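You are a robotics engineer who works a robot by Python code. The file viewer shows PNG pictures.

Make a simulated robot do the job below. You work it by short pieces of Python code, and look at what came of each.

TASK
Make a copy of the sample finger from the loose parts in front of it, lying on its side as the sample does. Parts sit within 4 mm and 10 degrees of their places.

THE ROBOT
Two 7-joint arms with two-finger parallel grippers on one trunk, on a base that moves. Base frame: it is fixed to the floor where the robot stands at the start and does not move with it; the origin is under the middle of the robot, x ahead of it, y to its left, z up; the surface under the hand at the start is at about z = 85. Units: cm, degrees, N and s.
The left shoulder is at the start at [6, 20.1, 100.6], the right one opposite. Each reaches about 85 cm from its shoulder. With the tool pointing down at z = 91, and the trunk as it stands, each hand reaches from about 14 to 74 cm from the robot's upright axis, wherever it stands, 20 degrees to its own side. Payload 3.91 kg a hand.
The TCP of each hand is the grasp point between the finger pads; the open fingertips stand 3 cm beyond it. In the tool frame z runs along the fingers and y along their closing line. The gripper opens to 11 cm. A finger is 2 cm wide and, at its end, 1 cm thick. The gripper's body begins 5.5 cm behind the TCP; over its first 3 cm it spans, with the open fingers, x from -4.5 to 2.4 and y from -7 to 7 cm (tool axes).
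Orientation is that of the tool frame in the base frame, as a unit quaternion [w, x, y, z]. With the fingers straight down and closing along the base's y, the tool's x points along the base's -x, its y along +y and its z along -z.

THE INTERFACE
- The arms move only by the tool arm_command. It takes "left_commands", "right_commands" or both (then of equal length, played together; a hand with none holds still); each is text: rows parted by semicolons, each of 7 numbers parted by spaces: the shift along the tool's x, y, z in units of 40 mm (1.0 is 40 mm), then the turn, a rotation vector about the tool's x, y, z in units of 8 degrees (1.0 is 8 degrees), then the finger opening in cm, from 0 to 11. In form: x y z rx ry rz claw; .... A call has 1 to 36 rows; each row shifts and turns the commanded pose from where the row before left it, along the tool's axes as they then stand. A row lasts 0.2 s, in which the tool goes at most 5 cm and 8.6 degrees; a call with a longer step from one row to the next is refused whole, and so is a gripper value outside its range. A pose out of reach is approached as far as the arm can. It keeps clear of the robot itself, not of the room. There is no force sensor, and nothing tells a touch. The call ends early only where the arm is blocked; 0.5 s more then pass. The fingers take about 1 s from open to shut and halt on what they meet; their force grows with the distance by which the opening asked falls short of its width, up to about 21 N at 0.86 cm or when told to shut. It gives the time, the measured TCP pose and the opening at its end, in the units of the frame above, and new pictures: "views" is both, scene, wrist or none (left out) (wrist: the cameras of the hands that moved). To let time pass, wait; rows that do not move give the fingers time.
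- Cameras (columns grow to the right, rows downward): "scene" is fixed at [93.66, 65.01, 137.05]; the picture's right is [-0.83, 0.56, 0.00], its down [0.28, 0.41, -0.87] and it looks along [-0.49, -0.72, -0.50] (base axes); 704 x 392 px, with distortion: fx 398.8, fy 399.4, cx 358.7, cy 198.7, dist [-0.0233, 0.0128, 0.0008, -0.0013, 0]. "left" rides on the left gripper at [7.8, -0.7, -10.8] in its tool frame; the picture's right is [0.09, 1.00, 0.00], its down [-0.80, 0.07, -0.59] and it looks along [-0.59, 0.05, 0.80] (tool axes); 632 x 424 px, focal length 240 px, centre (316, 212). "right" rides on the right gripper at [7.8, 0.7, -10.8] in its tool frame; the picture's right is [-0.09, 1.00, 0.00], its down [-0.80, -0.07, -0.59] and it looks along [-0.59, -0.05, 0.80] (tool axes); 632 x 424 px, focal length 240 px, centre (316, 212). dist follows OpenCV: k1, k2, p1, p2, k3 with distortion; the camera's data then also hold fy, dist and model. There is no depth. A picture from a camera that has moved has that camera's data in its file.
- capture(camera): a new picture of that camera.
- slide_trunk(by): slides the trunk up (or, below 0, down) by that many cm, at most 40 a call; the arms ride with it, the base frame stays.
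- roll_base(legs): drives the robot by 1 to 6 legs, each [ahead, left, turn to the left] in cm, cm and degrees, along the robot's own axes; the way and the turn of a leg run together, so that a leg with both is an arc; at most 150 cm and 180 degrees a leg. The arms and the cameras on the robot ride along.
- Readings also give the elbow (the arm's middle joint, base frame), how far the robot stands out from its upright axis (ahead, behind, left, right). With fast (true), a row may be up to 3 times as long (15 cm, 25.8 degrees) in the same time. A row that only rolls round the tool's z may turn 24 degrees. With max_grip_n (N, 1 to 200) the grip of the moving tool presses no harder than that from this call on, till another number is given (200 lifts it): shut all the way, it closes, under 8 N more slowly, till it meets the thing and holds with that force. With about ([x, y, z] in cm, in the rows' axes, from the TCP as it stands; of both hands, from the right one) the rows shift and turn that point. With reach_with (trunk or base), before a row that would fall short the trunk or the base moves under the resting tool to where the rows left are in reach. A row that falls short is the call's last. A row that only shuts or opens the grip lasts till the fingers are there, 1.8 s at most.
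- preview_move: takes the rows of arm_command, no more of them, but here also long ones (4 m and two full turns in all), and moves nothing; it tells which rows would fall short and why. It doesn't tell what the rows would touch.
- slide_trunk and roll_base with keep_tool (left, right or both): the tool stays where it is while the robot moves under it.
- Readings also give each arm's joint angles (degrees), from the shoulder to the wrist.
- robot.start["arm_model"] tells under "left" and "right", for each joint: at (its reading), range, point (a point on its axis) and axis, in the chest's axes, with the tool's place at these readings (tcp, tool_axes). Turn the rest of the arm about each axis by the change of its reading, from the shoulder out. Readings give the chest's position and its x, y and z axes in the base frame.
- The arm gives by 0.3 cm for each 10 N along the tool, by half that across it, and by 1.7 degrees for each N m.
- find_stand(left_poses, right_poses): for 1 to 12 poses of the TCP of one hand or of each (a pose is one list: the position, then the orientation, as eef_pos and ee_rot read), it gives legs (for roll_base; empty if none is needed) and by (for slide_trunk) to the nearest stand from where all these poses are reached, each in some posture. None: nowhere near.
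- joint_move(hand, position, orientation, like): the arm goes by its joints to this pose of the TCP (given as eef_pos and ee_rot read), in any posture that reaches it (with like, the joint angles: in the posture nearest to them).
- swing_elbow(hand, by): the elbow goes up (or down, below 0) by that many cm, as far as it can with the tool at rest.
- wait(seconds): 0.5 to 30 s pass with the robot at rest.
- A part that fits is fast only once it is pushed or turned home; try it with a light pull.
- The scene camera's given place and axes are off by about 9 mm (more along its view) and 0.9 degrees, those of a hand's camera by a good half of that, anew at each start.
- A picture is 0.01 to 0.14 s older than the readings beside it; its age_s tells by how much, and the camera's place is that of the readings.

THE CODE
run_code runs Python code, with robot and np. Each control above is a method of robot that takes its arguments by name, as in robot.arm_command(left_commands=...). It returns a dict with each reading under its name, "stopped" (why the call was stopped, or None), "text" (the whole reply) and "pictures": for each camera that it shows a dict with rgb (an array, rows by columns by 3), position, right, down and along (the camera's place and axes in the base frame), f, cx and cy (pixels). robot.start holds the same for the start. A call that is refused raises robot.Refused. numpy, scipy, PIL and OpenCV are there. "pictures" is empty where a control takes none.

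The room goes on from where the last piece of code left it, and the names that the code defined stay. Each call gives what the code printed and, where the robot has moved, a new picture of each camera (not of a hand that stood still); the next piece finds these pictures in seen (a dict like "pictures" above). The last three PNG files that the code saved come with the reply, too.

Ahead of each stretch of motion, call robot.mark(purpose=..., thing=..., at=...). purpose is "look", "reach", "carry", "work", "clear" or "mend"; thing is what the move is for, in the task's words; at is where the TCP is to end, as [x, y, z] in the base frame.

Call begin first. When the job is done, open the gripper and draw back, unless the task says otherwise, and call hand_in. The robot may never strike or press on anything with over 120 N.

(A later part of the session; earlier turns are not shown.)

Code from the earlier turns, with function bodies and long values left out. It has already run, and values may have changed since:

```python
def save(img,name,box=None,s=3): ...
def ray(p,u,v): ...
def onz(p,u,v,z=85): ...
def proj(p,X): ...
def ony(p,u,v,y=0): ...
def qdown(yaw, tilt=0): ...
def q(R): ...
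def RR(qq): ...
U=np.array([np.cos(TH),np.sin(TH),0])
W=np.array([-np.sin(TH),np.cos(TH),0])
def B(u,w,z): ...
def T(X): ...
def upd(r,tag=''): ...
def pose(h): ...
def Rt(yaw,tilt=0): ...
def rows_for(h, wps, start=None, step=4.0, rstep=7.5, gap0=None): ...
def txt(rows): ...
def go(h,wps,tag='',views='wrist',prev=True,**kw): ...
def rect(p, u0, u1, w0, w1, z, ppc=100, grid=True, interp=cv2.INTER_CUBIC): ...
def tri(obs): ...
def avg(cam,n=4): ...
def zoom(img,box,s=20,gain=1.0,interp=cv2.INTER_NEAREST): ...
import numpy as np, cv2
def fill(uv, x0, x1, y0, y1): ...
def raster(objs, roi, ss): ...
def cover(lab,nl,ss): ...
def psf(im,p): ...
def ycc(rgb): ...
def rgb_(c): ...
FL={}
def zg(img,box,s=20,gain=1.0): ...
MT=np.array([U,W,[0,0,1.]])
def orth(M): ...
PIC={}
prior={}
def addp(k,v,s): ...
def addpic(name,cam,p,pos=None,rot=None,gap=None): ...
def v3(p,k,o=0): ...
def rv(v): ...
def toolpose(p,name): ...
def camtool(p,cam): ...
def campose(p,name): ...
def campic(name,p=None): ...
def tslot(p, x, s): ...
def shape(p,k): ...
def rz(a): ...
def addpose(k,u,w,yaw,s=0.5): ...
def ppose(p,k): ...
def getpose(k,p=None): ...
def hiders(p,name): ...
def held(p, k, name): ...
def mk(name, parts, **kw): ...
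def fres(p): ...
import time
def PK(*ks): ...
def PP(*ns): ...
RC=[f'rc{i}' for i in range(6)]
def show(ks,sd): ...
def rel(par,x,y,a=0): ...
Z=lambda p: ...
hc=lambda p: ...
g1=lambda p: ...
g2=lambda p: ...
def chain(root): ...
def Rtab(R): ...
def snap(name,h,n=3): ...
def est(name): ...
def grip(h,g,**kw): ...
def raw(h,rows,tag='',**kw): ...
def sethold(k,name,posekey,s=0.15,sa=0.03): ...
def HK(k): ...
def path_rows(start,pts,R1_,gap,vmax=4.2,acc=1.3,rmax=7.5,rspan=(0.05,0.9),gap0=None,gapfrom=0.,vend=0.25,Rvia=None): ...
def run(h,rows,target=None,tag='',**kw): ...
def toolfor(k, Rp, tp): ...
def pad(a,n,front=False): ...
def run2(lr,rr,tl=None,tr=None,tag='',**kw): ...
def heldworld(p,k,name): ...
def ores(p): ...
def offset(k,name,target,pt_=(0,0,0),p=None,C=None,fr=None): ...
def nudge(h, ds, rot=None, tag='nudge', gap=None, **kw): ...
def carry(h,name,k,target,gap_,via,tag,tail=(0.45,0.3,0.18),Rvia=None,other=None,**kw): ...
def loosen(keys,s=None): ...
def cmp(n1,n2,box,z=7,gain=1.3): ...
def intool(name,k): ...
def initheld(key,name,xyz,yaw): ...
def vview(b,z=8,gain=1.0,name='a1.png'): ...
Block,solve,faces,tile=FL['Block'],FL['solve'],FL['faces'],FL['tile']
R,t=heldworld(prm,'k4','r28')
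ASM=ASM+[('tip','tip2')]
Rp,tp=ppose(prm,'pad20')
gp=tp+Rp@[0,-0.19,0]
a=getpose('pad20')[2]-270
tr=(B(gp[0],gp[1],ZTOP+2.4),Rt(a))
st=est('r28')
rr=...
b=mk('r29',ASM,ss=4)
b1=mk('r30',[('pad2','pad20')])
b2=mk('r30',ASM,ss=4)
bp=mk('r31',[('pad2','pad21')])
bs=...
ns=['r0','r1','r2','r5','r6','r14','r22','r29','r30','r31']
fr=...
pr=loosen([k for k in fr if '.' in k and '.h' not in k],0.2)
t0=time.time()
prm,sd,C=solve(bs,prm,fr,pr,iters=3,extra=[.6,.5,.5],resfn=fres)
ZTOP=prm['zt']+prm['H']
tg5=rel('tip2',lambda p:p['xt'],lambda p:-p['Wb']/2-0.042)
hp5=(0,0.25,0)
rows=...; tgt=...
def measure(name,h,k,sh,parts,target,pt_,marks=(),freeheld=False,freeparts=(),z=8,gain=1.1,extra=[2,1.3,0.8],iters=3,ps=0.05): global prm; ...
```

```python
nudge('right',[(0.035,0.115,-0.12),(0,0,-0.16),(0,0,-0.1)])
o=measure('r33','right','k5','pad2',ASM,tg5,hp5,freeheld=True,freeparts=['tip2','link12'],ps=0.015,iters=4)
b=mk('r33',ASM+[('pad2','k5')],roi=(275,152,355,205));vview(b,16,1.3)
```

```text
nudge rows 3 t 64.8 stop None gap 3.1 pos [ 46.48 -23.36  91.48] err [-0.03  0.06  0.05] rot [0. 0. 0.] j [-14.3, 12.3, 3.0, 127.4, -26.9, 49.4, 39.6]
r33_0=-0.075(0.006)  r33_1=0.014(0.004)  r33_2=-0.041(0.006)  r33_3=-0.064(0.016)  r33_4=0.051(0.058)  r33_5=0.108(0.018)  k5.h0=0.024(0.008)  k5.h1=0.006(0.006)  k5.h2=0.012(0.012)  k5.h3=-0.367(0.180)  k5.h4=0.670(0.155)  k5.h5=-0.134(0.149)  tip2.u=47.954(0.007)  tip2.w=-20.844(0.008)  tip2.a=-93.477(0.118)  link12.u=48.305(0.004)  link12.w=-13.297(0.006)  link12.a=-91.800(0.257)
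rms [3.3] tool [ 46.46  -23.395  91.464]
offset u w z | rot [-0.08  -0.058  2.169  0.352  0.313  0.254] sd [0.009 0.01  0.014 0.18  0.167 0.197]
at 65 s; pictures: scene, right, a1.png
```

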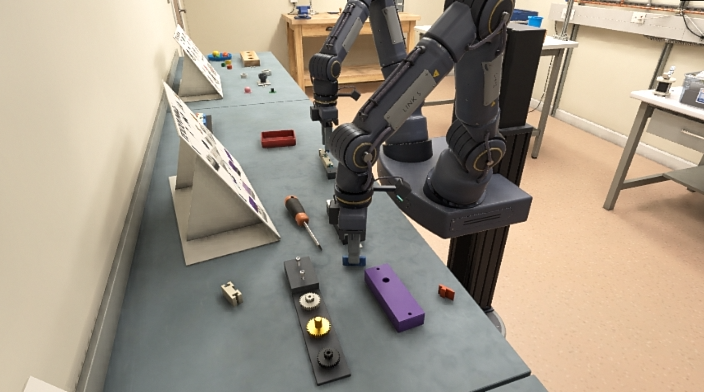

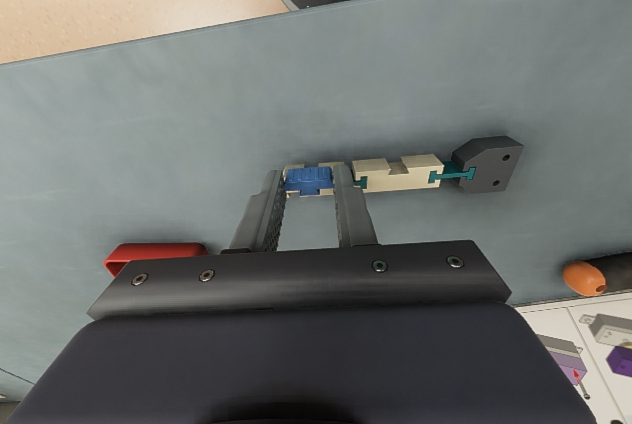

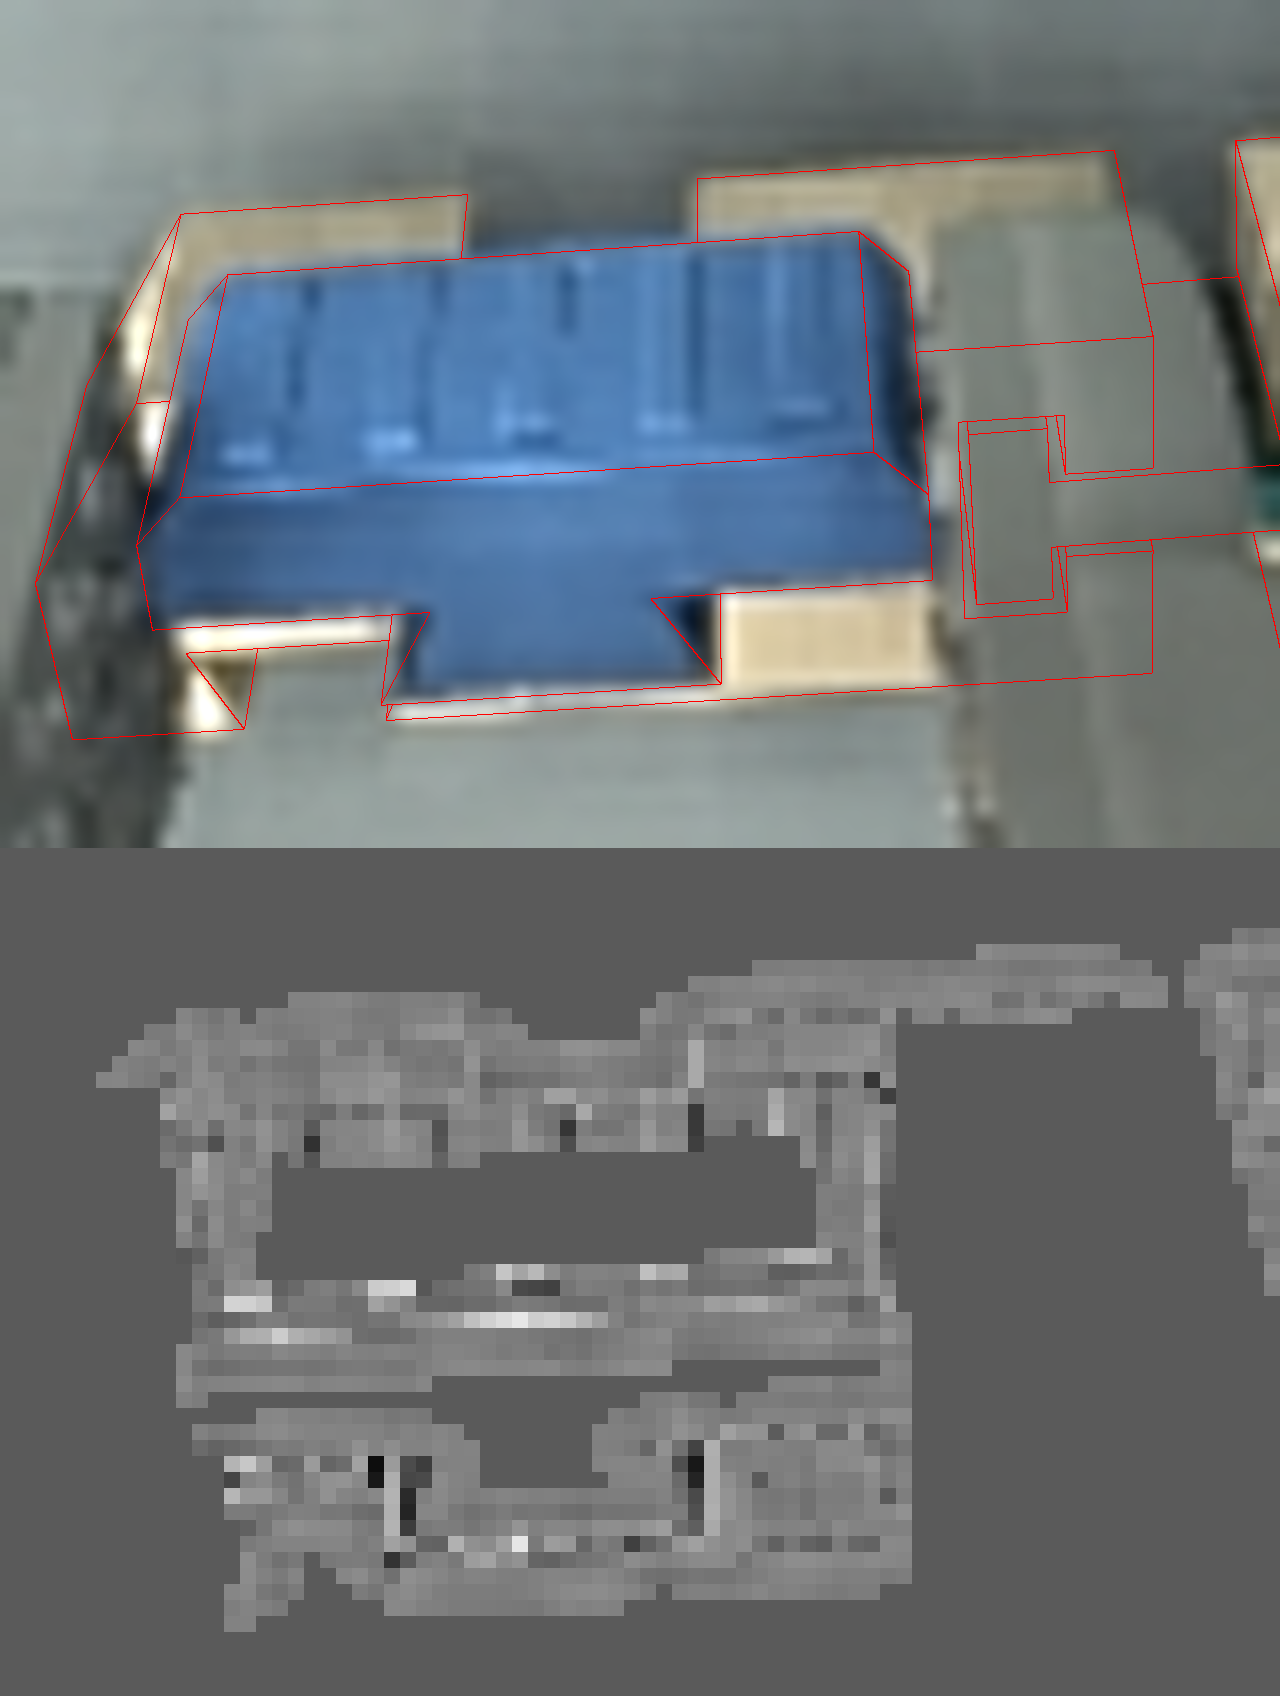

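```python
nudge('right',[(0.07,0.055,-0.05),(0,0,-0.08),(0,0,-0.1),(0,0,-0.13),(0,0,-0.16)])
o=measure('r34','right','k5','pad2',ASM,tg5,hp5,freeparts=['tip2'],ps=0.03)
cmp('r33','r34',(275,150,355,205),7)
```

```text
nudge rows 5 t 66.3 stop None gap 3.1 pos [ 46.43 -23.29  90.91] err [-0.12  0.02 -0.05] rot [0. 0. 0.] j [-14.2, 13.2, 2.8, 127.5, -27.4, 48.3, 40.1]
r34_0=0.079(0.006)  r34_1=0.005(0.004)  r34_2=0.018(0.007)  r34_3=-0.101(0.019)  r34_4=-0.001(0.064)  r34_5=-0.011(0.020)  tip2.u=47.951(0.009)  tip2.w=-20.833(0.010)  tip2.a=-93.355(0.150)
rms [3.3] tool [ 46.597 -23.293  90.971]
offset u w z | rot [0.063 0.033 1.677 0.35  0.205 0.027] sd [0.006 0.01  0.007 0.019 0.064 0.15 ]
at 66 s; pictures: scene, right, a1.png, a.png
```

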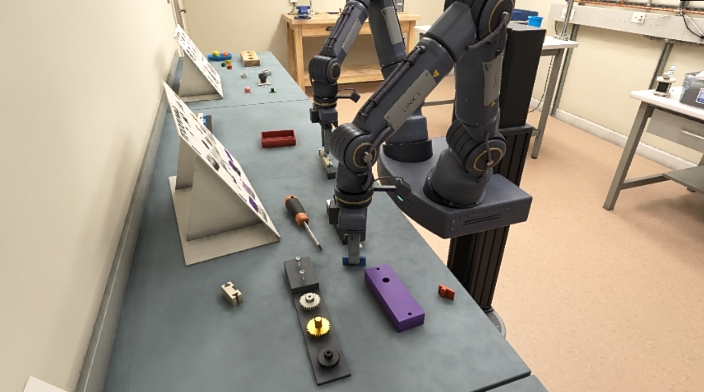

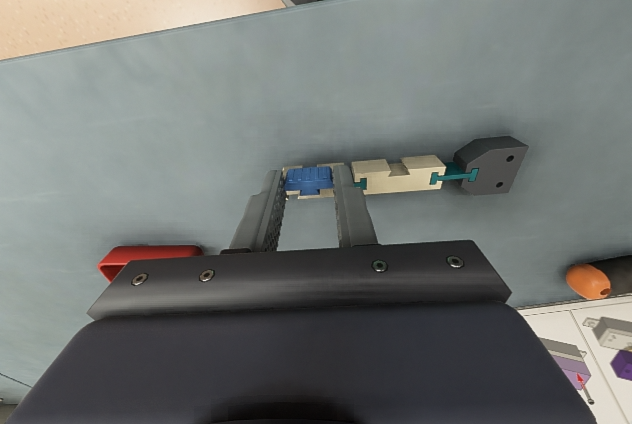

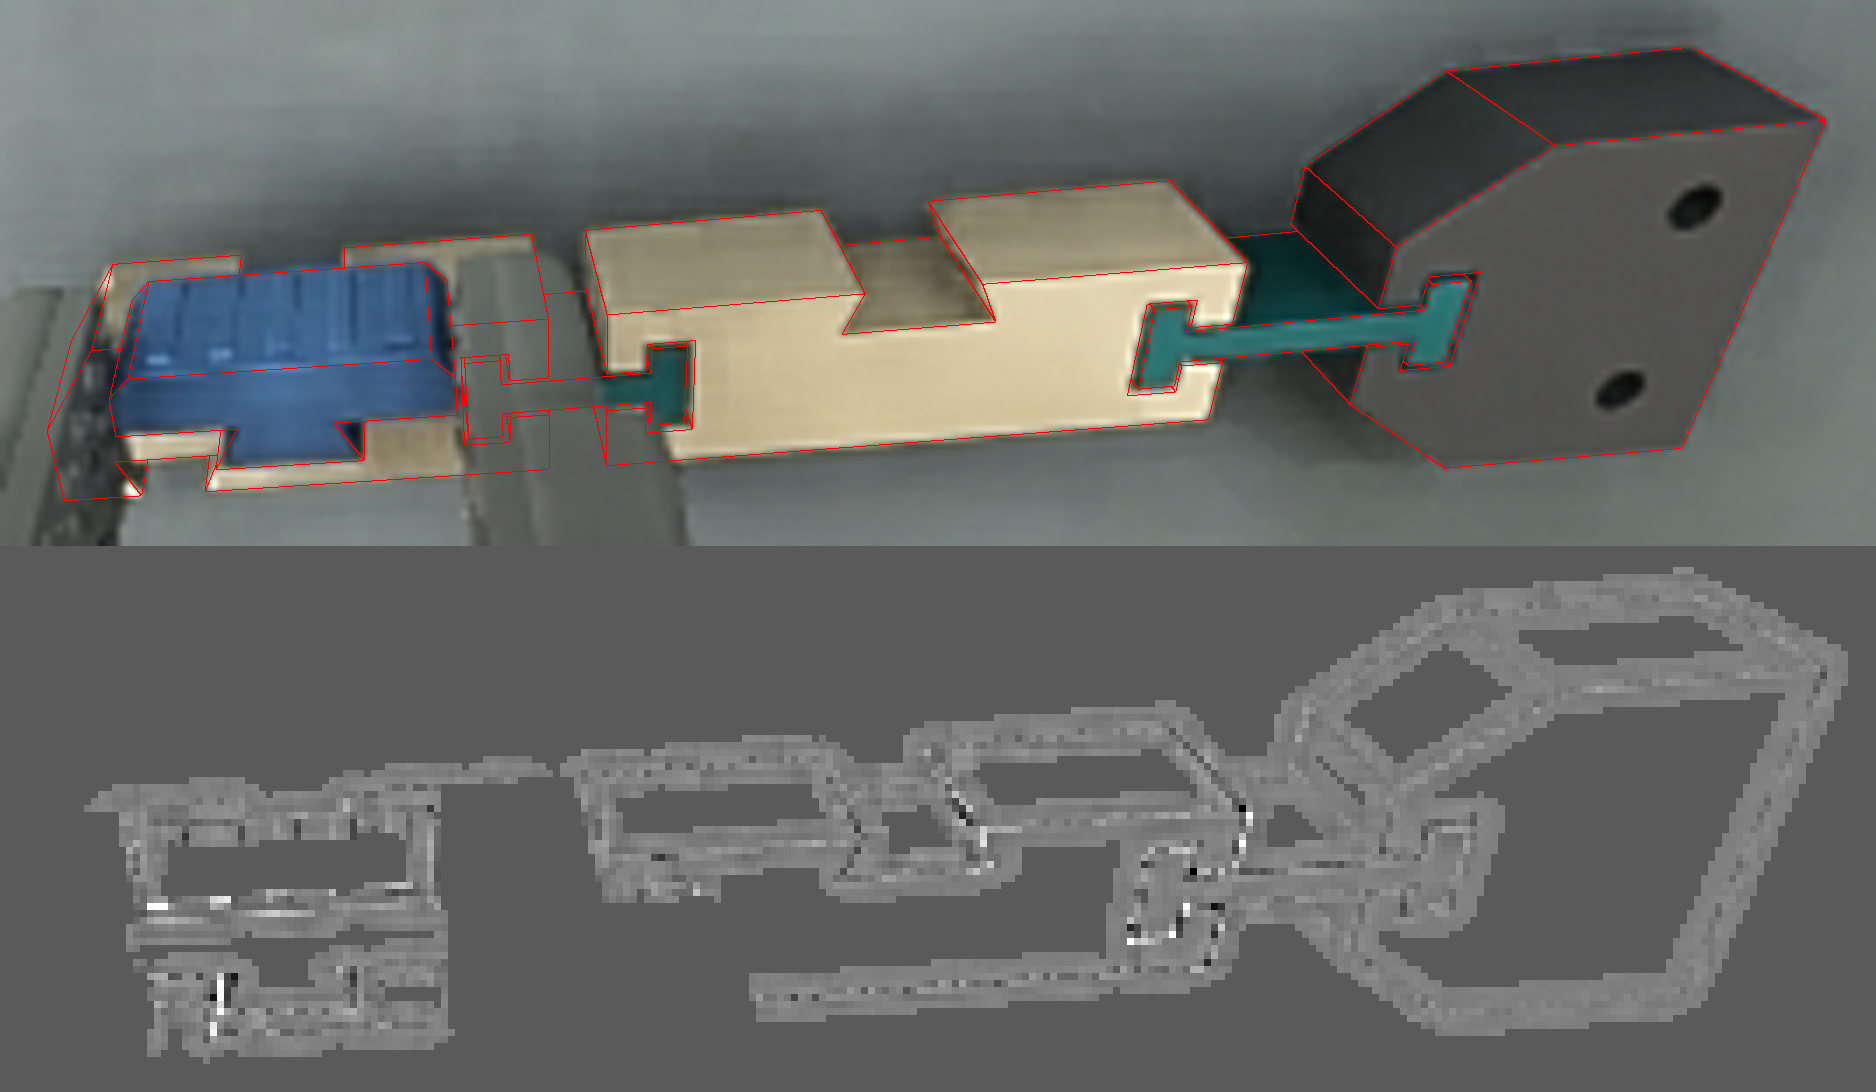

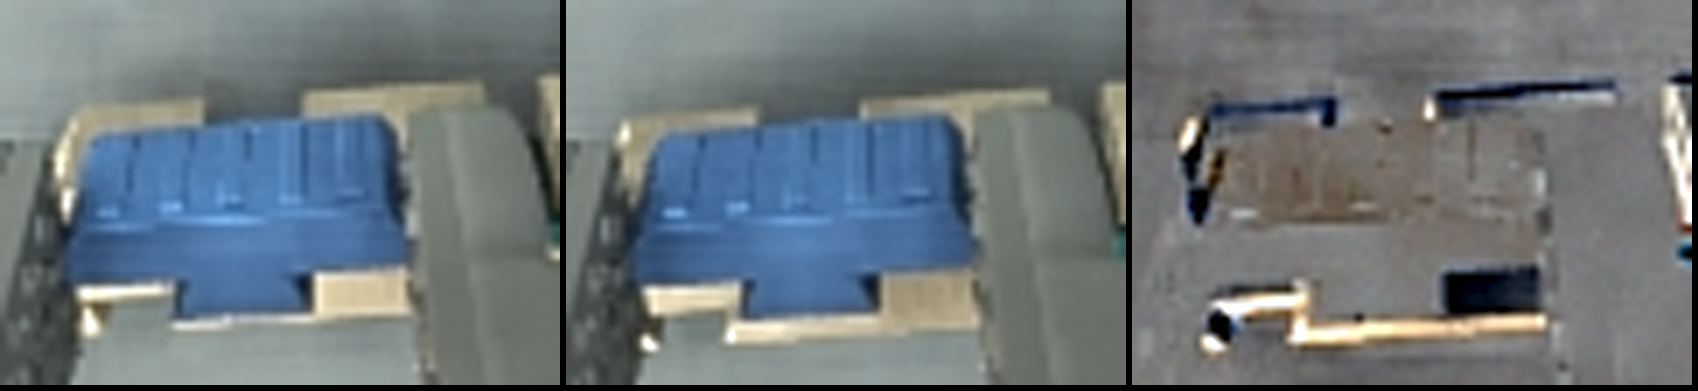

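```python
nudge('right',[(-0.03,-0.02,-0.22),(0,0,-0.3),(0,0,-0.2),(0,0,-0.08)])
robot.mark(purpose='clear',thing='short pad',at=list(pose('right')[0]))
grip('right',4.2)
p=snap('r35','right');save(p['rgb'],'b.png',(250,125,430,225),10)
```

```text
nudge rows 4 t 67.3 stop None gap 3.1 pos [ 46.57 -23.19  90.06] err [ 0.17  0.12 -0.05] rot [0. 0. 0.] j [-14.1, 14.4, 2.3, 128.2, -28.3, 46.5, 40.8]
grip t 68.2 None gap 4.18 pos [ 46.52 -23.17  90.06]
at 68 s; pictures: scene, right, b.png
```

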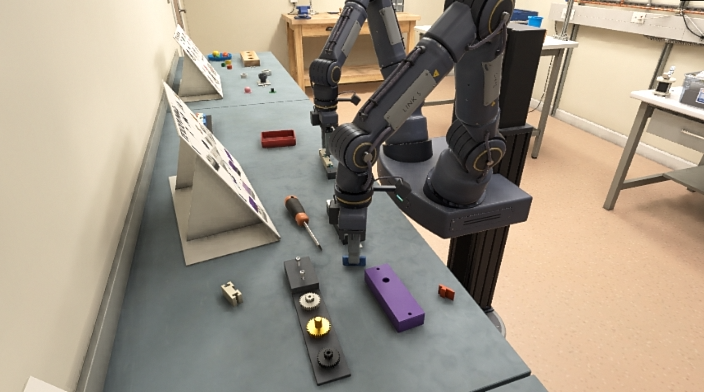

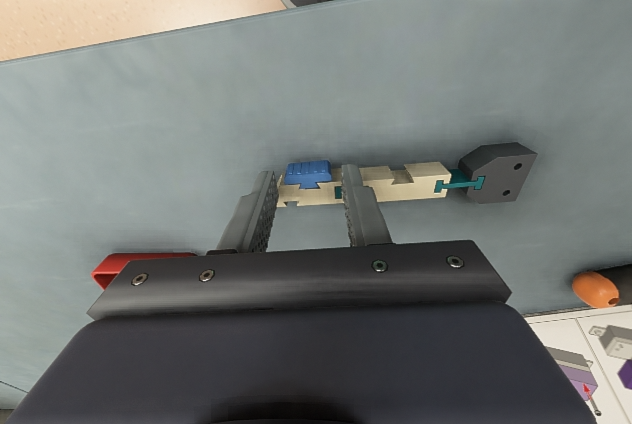

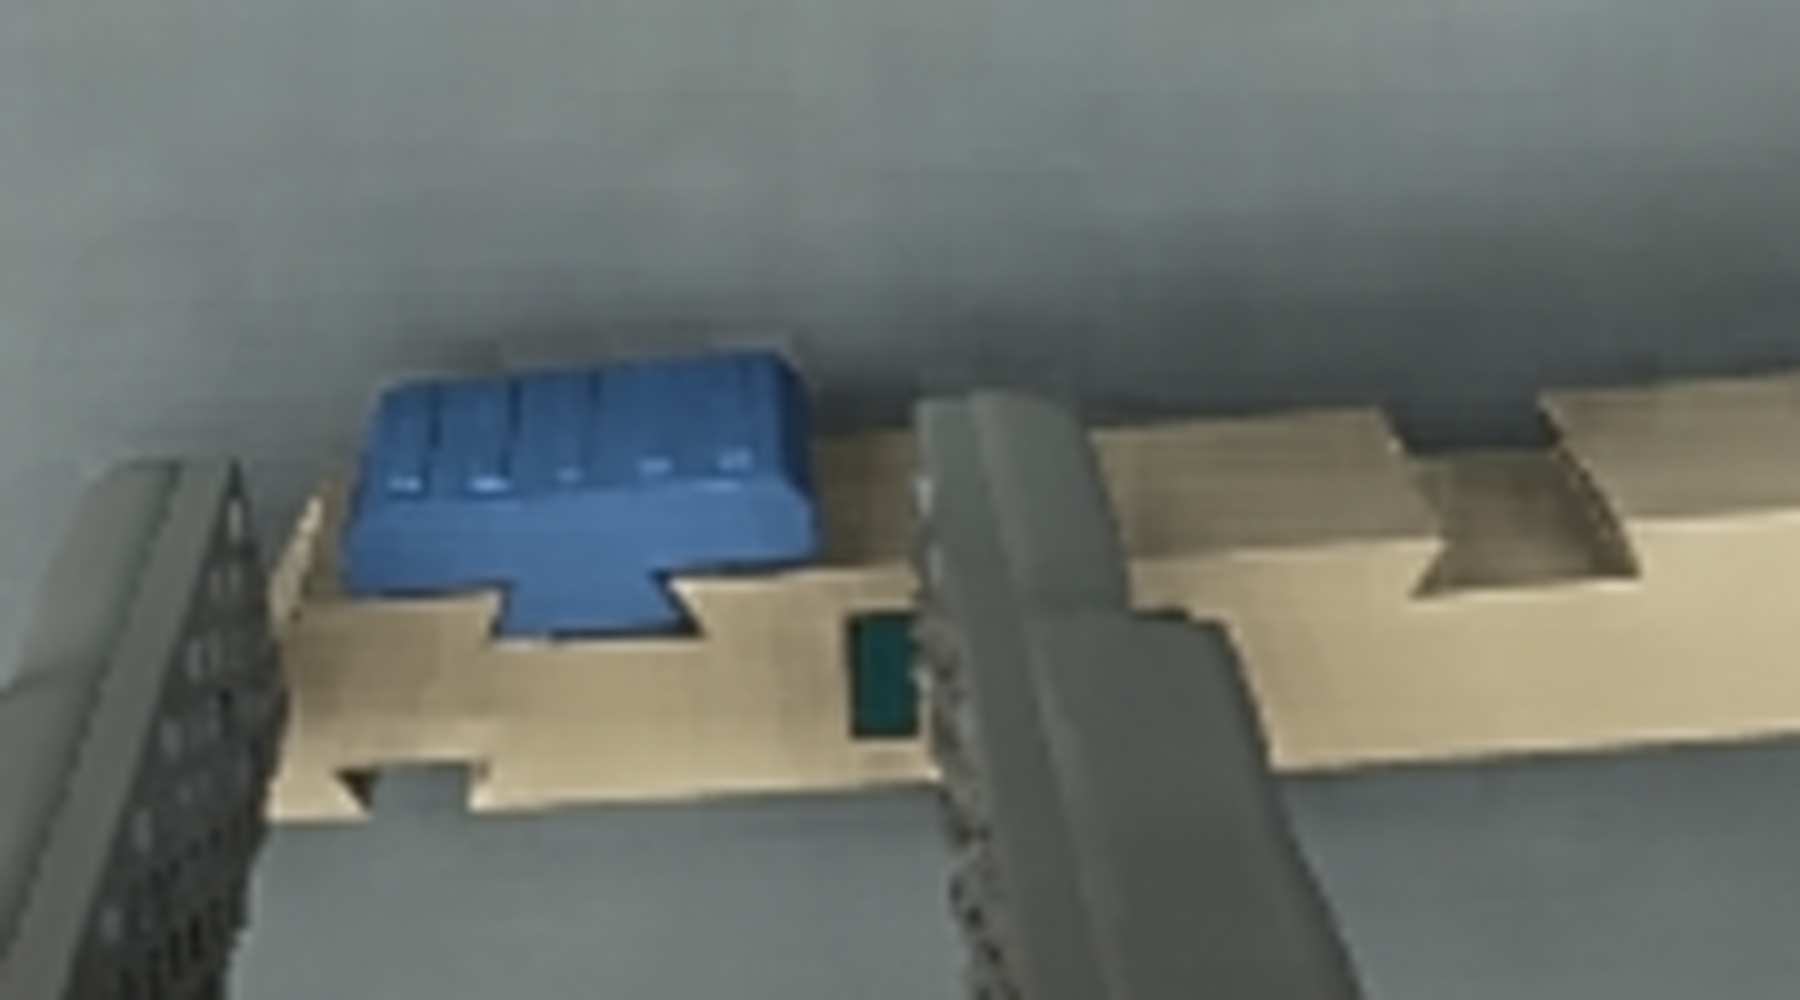

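```python
Rp,tp=tg5(prm);addpose('pad22',tp[0],tp[1],getpose('tip2')[2]);addp('pad22.z',prm['zt'],0.3)
ASM=ASM+[('pad2','pad22')]
for i in range(3,6): prior[f'r35_{i}']=(0,0.0025)
b=mk('r35',ASM,ss=4)
prm,sd,C=solve([b],prm,PP('r35'),prior,iters=3,extra=[2,1.2,.7],verbose=False)
fr=PP('r35')+PK('tip2','pad22','long2')+['pad22.z','pm','pf','dm','df']
pr=loosen(PK('tip2','long2'),0.03);pr.update({k:(prm[k],.05) for k in fr[-4:]})
prm,sd,C=solve([b],prm,fr,pr,iters=5,extra=[.5]*5,verbose=False);show(fr,sd);print(prm['zt'])
prm['pad22.z']=prm['zt']
initheld('pad11','l10',(0,0.09,4.4),0)
for n in('l9','l10'): prior[n+'_2']=(0,0.15)
bs=[mk('l9',[('pad1','pad10')]),mk('l10',[('pad1','pad11')])]
prm['P1']=4.59
fr=['l9_2','l10_2']+PK('pad10','pad11')
prm,sd,C=solve(bs,prm,fr,loosen(fr[2:]),iters=7,extra=[1.2,.8],verbose=False);show(fr,sd)
intool('l9','pad10');intool('l10','pad11');print([PIC[n]['t'].round(2) for n in('l9','l10')])
vview(bs[1],12,1.2)
```

```text
r35_0=-0.031(0.006)  r35_1=-0.000(0.006)  r35_2=-0.025(0.007)  r35_3=-0.152(0.018)  r35_4=-0.055(0.059)  r35_5=0.399(0.021)  tip2.u=47.896(0.005)  tip2.w=-20.837(0.007)  tip2.a=-92.824(0.066)  pad22.u=46.782(0.027)  pad22.w=-23.422(0.009)  pad22.a=-91.780(0.310)  long2.u=48.157(0.003)  long2.w=-17.123(0.004)  long2.a=-92.321(0.055)  pad22.z=84.950(0.051)  pm=0.882(0.030)  pf=1.361(0.026)  dm=1.113(0.011)  df=1.543(0.012)
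84.90984919152093
l9_2=-0.082(0.037)  l10_2=0.008(0.064)  pad10.u=54.770(0.015)  pad10.w=27.207(0.006)  pad10.a=158.036(0.156)  pad11.u=54.983(0.027)  pad11.w=27.176(0.011)  pad11.a=157.064(0.274)
pad10 in tool [ 0.148 -0.052  4.415] yaw -0.21 tilt [0.21 0.19]
pad11 in tool [-0.128 -0.09   4.481] yaw 0.84 tilt [0.11 0.18]
[array([54.94, 27.18, 89.41]), array([54.9 , 27.29, 89.38])]
at 68 s; pictures: a1.png
```

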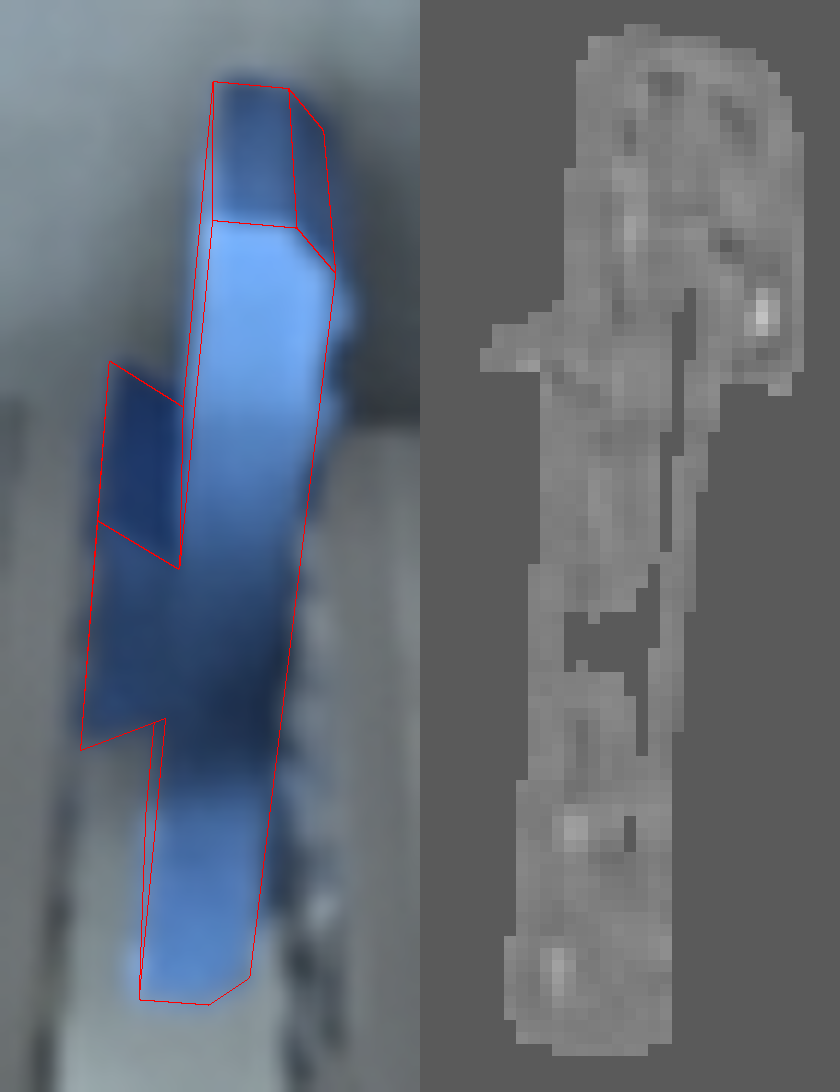

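```python
prm['l10_2']=prm['zt']+4.40-PIC['l10']['t'][2]
initheld('pad11','l10',(-0.09,-0.09,4.4),0)
def ribmask(name,posefn):
    R,t=posefn;cp=campic(name);L=prm['P1']/2-0.3
    X=np.array([(x,-0.66,z) for x,z in((-L,0),(L,0),(L,1.9),(-L,1.9))])@R.T+t
    uv=proj(cp,X@MT)-0.5;m=np.zeros((424,632),np.uint8);cv2.fillConvexPoly(m,cv2.convexHull(np.round(uv).astype(np.int32)),1)
    return cv2.dilate(m,np.ones((3,5),np.uint8))==0
RIB=ribmask('l10',ppose(prm,'pad11'))
b=mk('l10',[('pad1','pad11')],mask=RIB);pr=loosen(PK('pad11'));pr['pad11.a']=(prm['pad11.a'],0.01)
prm,sd,C=solve([b],prm,PK('pad11'),pr,iters=5,verbose=False);intool('l10','pad11');show(PK('pad11'),sd)
sethold('k6','l10','pad11')
tg6=rel('long2',Z,lambda p:-p['Wb']/2-0.042);hp6=(0,0.25,0)
lr,tl=carry('left','l10','k6',tg6,0.75,lambda a,b:[a+[0,0,3.0]-0.2*W,a+[0,0,8.5]-1.5*U-6*W,B(50,3,98.5),b+[0,0,3.2]+6*W+0.7*U,b+[0,0,0.9]+0.8*W],'',vmax=3.6,acc=1.3,rspan=(0.08,0.97))
st=est('r35');tr=(B(44,-48,102),Rt(0))
rr=path_rows(st,[st[0]+[0,0,2.5]-0.3*W,st[0]+[0,0,8]-8*W-0.5*U,tr[0]],tr[1],4.2,vend=0.6,vmax=4.4)
robot.mark(purpose='carry',thing='long pad',at=list(tl[0]-[0,0,1.8]))
r=run2(lr,rr,tl,tr,'carry pad1')
if r:
    snap('r36','right')
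    o=measure('l11','left','k6','pad1',ASM,tg6,hp6,gain=1.0)
```

```text
pad11 in tool [-0.084 -0.074  4.4  ] yaw 0.64 tilt [0.11 0.18]
pad11.u=54.948(0.009)  pad11.w=27.207(0.009)  pad11.a=157.268(0.264)
left carry pad1 rows 22 t 73.6 stop None gap 0.97 pos [ 47.3  -17.25  92.21] err [ 0.14 -0.09  0.21] rot [-0.32  0.01  0.24] j [-60.9, 42.1, -15.8, 99.5, -3.0, 54.2, 138.1]
right carry pad1 rows 22 t 73.6 stop None gap 4.18 pos [ 43.98 -48.06 102.01] err [-0.02 -0.06  0.01] rot [ 0.33  0.16 -0.3 ] j [5.1, -7.5, -18.7, 108.2, -21.5, 72.0, -17.8]
l11_0=0.178(0.003)  l11_1=-0.140(0.004)  l11_2=-0.084(0.006)  l11_3=0.304(0.043)  l11_4=-0.060(0.036)  l11_5=0.330(0.014)
rms [5.3] tool [ 47.415 -17.37   92.22 ]
offset u w z | rot [ 0.263 -0.212  2.911 -0.054 -0.06   0.536] sd [0.002 0.001 0.006 0.043 0.036 0.014]
at 74 s; pictures: scene, right, left, a1.png
```

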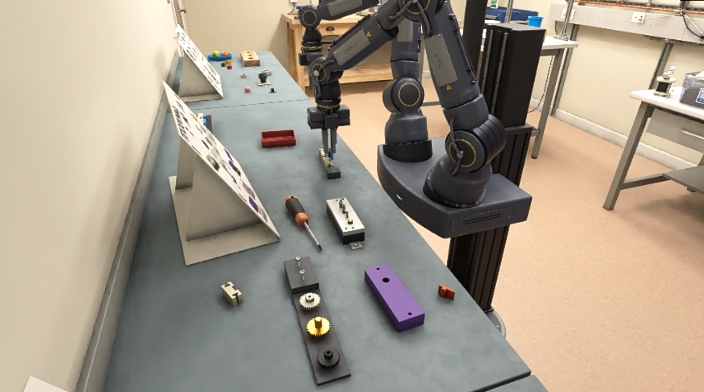

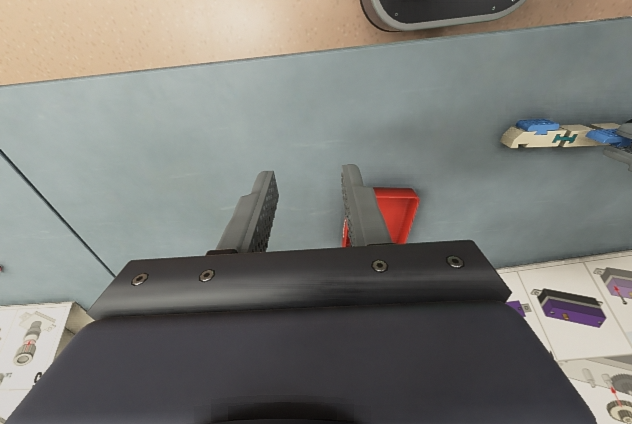

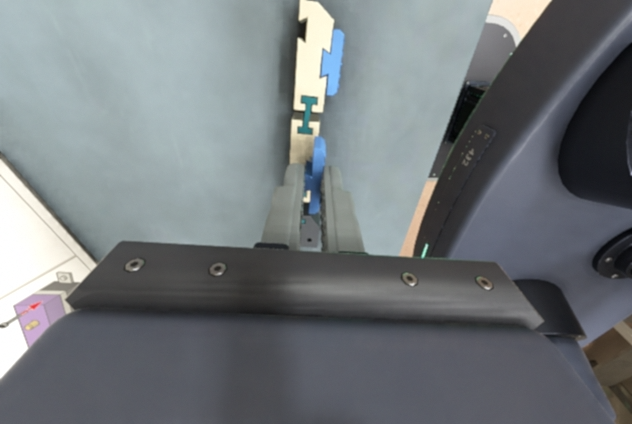

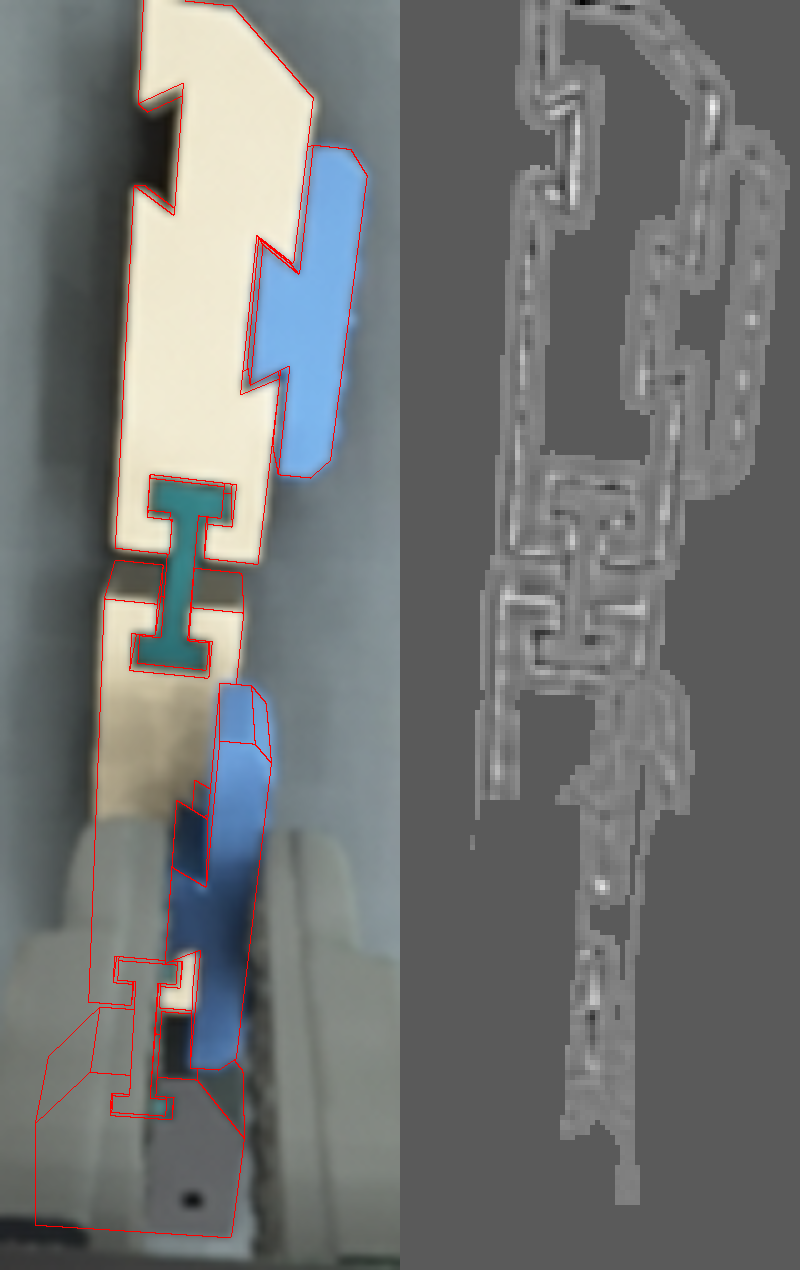

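```python
GAM={'left':2.0,'right':1.0}
_mk=mk
def mk(name,parts,**kw):
    b=_mk(name,parts,**kw);g=GAM[PIC[name]['cam']]
    if g!=1: b.full=200*(np.asarray(b.full,float)/200)**g*0.7
    return b
for g in(1.0,1.6,2.2):
    GAM['left']=g
    for s1 in(0.65,0.8,0.95):
        FL['PSF']['left']=((s1,0,1),(1.1,0,1));b=mk('l11',ASM+[('pad1','k6')],ss=4);b.setup(prm)
        y=b.obs[...,0][b.use];print(g,s1,round(b.rms[0]/y.std(),4))
```

```text
1.0 0.65 0.0912
1.0 0.8 0.085
1.0 0.95 0.09
1.6 0.65 0.0824
1.6 0.8 0.0764
1.6 0.95 0.083
2.2 0.65 0.0885
2.2 0.8 0.0824
2.2 0.95 0.0889
at 74 s; pictures: none, as the robot has not moved
```

```python
GAM['left']=1.8;FL['PSF']['left']=((0.8,0,1),(1.1,0,1))
o=measure('l11','left','k6','pad1',ASM,tg6,hp6,gain=1.3,extra=[],iters=5,freeparts=['tip2','pad22','link22'],ps=0.02)
```

```text
l11_0=0.161(0.004)  l11_1=-0.089(0.005)  l11_2=-0.084(0.007)  l11_3=-0.115(0.046)  l11_4=-0.226(0.040)  l11_5=0.414(0.027)  tip2.u=47.898(0.002)  tip2.w=-20.814(0.003)  tip2.a=-92.862(0.036)  pad22.u=46.785(0.004)  pad22.w=-23.404(0.004)  pad22.a=-91.717(0.148)  link22.u=47.966(0.007)  link22.w=-20.502(0.010)  link22.a=-95.342(0.570)
rms [3.6] tool [ 47.398 -17.318  92.22 ]
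offset u w z | rot [ 0.259 -0.193  2.911 -0.473 -0.226  0.619] sd [0.002 0.003 0.007 0.046 0.04  0.027]
at 74 s; pictures: a1.png
```

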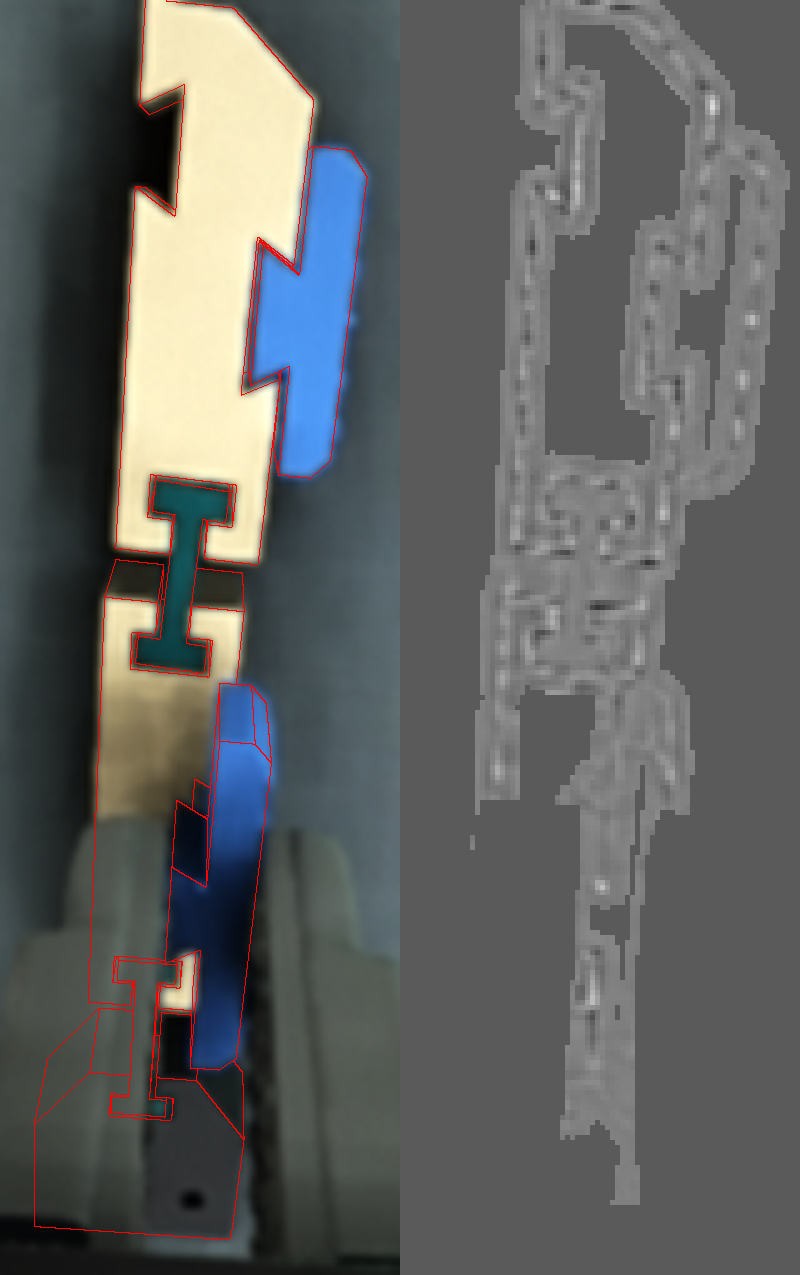

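```python
nudge('left',[(-0.23,0.09,-0.2),(0,0,-0.24),(0,0,-0.15),(0,0,-0.08)],rot=(0,0,-0.4))
o=measure('l12','left','k6','pad1',ASM,tg6,hp6,gain=1.3,iters=4)
```

```text
nudge rows 4 t 74.5 stop None gap 0.97 pos [ 47.2  -16.95  91.59] err [0.13 0.21 0.05] rot [ 0.23  0.11 -0.01] j [-60.8, 42.4, -15.7, 100.5, -3.1, 53.0, 137.7]
l12_0=-0.007(0.002)  l12_1=-0.102(0.004)  l12_2=-0.049(0.005)  l12_3=-0.111(0.041)  l12_4=0.104(0.029)  l12_5=0.458(0.012)
rms [3.6] tool [ 47.178 -17.053  91.602]
offset u w z | rot [ 0.007  0.089  2.291 -0.237  0.194  0.262] sd [0.001 0.001 0.005 0.041 0.029 0.012]
at 75 s; pictures: scene, left, a1.png
```

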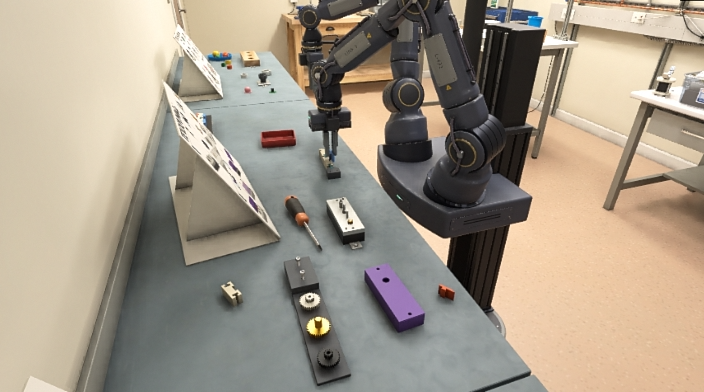

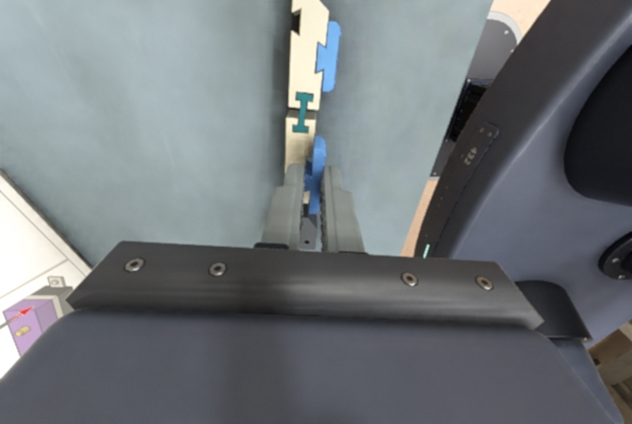

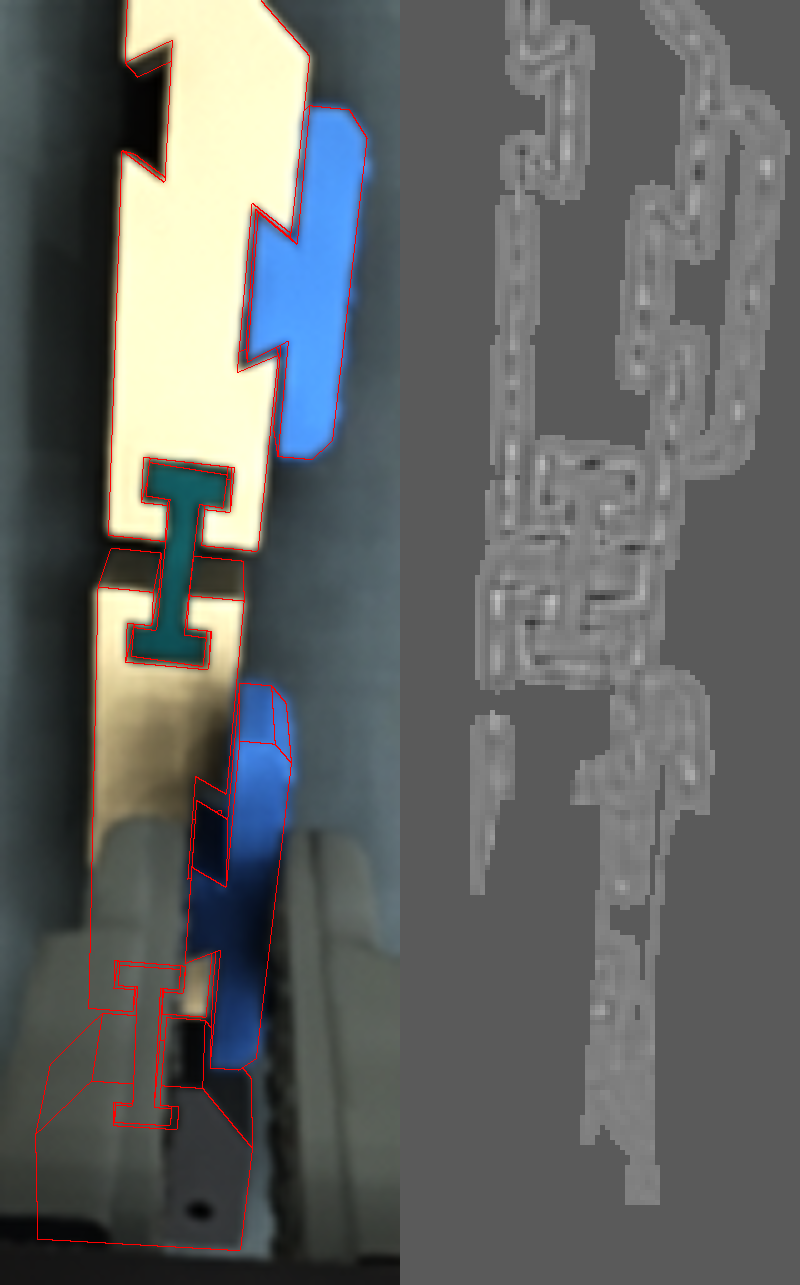

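```python
nudge('left',[(-0.015,-0.11,-0.08),(0,0,-0.1),(0,0,-0.06)])
o=measure('l13','left','k6','pad1',ASM,tg6,hp6,gain=1.3,iters=4)
b=mk('l13',ASM+[('pad1','k6')],roi=(280,105,340,222));vview(b,12,1.6)
```

```text
nudge rows 3 t 75.6 stop None gap 0.97 pos [ 47.11 -17.06  91.33] err [-0.07  0.01 -0.02] rot [-0.23 -0.11 -0.16] j [-60.8, 42.9, -15.6, 100.5, -3.0, 52.5, 137.7]
l13_0=-0.002(0.002)  l13_1=-0.154(0.003)  l13_2=-0.068(0.005)  l13_3=-0.073(0.036)  l13_4=0.072(0.026)  l13_5=0.389(0.011)
rms [4.2] tool [ 47.122 -17.258  91.31 ]
offset u w z | rot [-0.04  -0.123  1.999 -0.306  0.075  0.079] sd [0.001 0.001 0.005 0.036 0.026 0.011]
at 76 s; pictures: scene, left, a1.png
```

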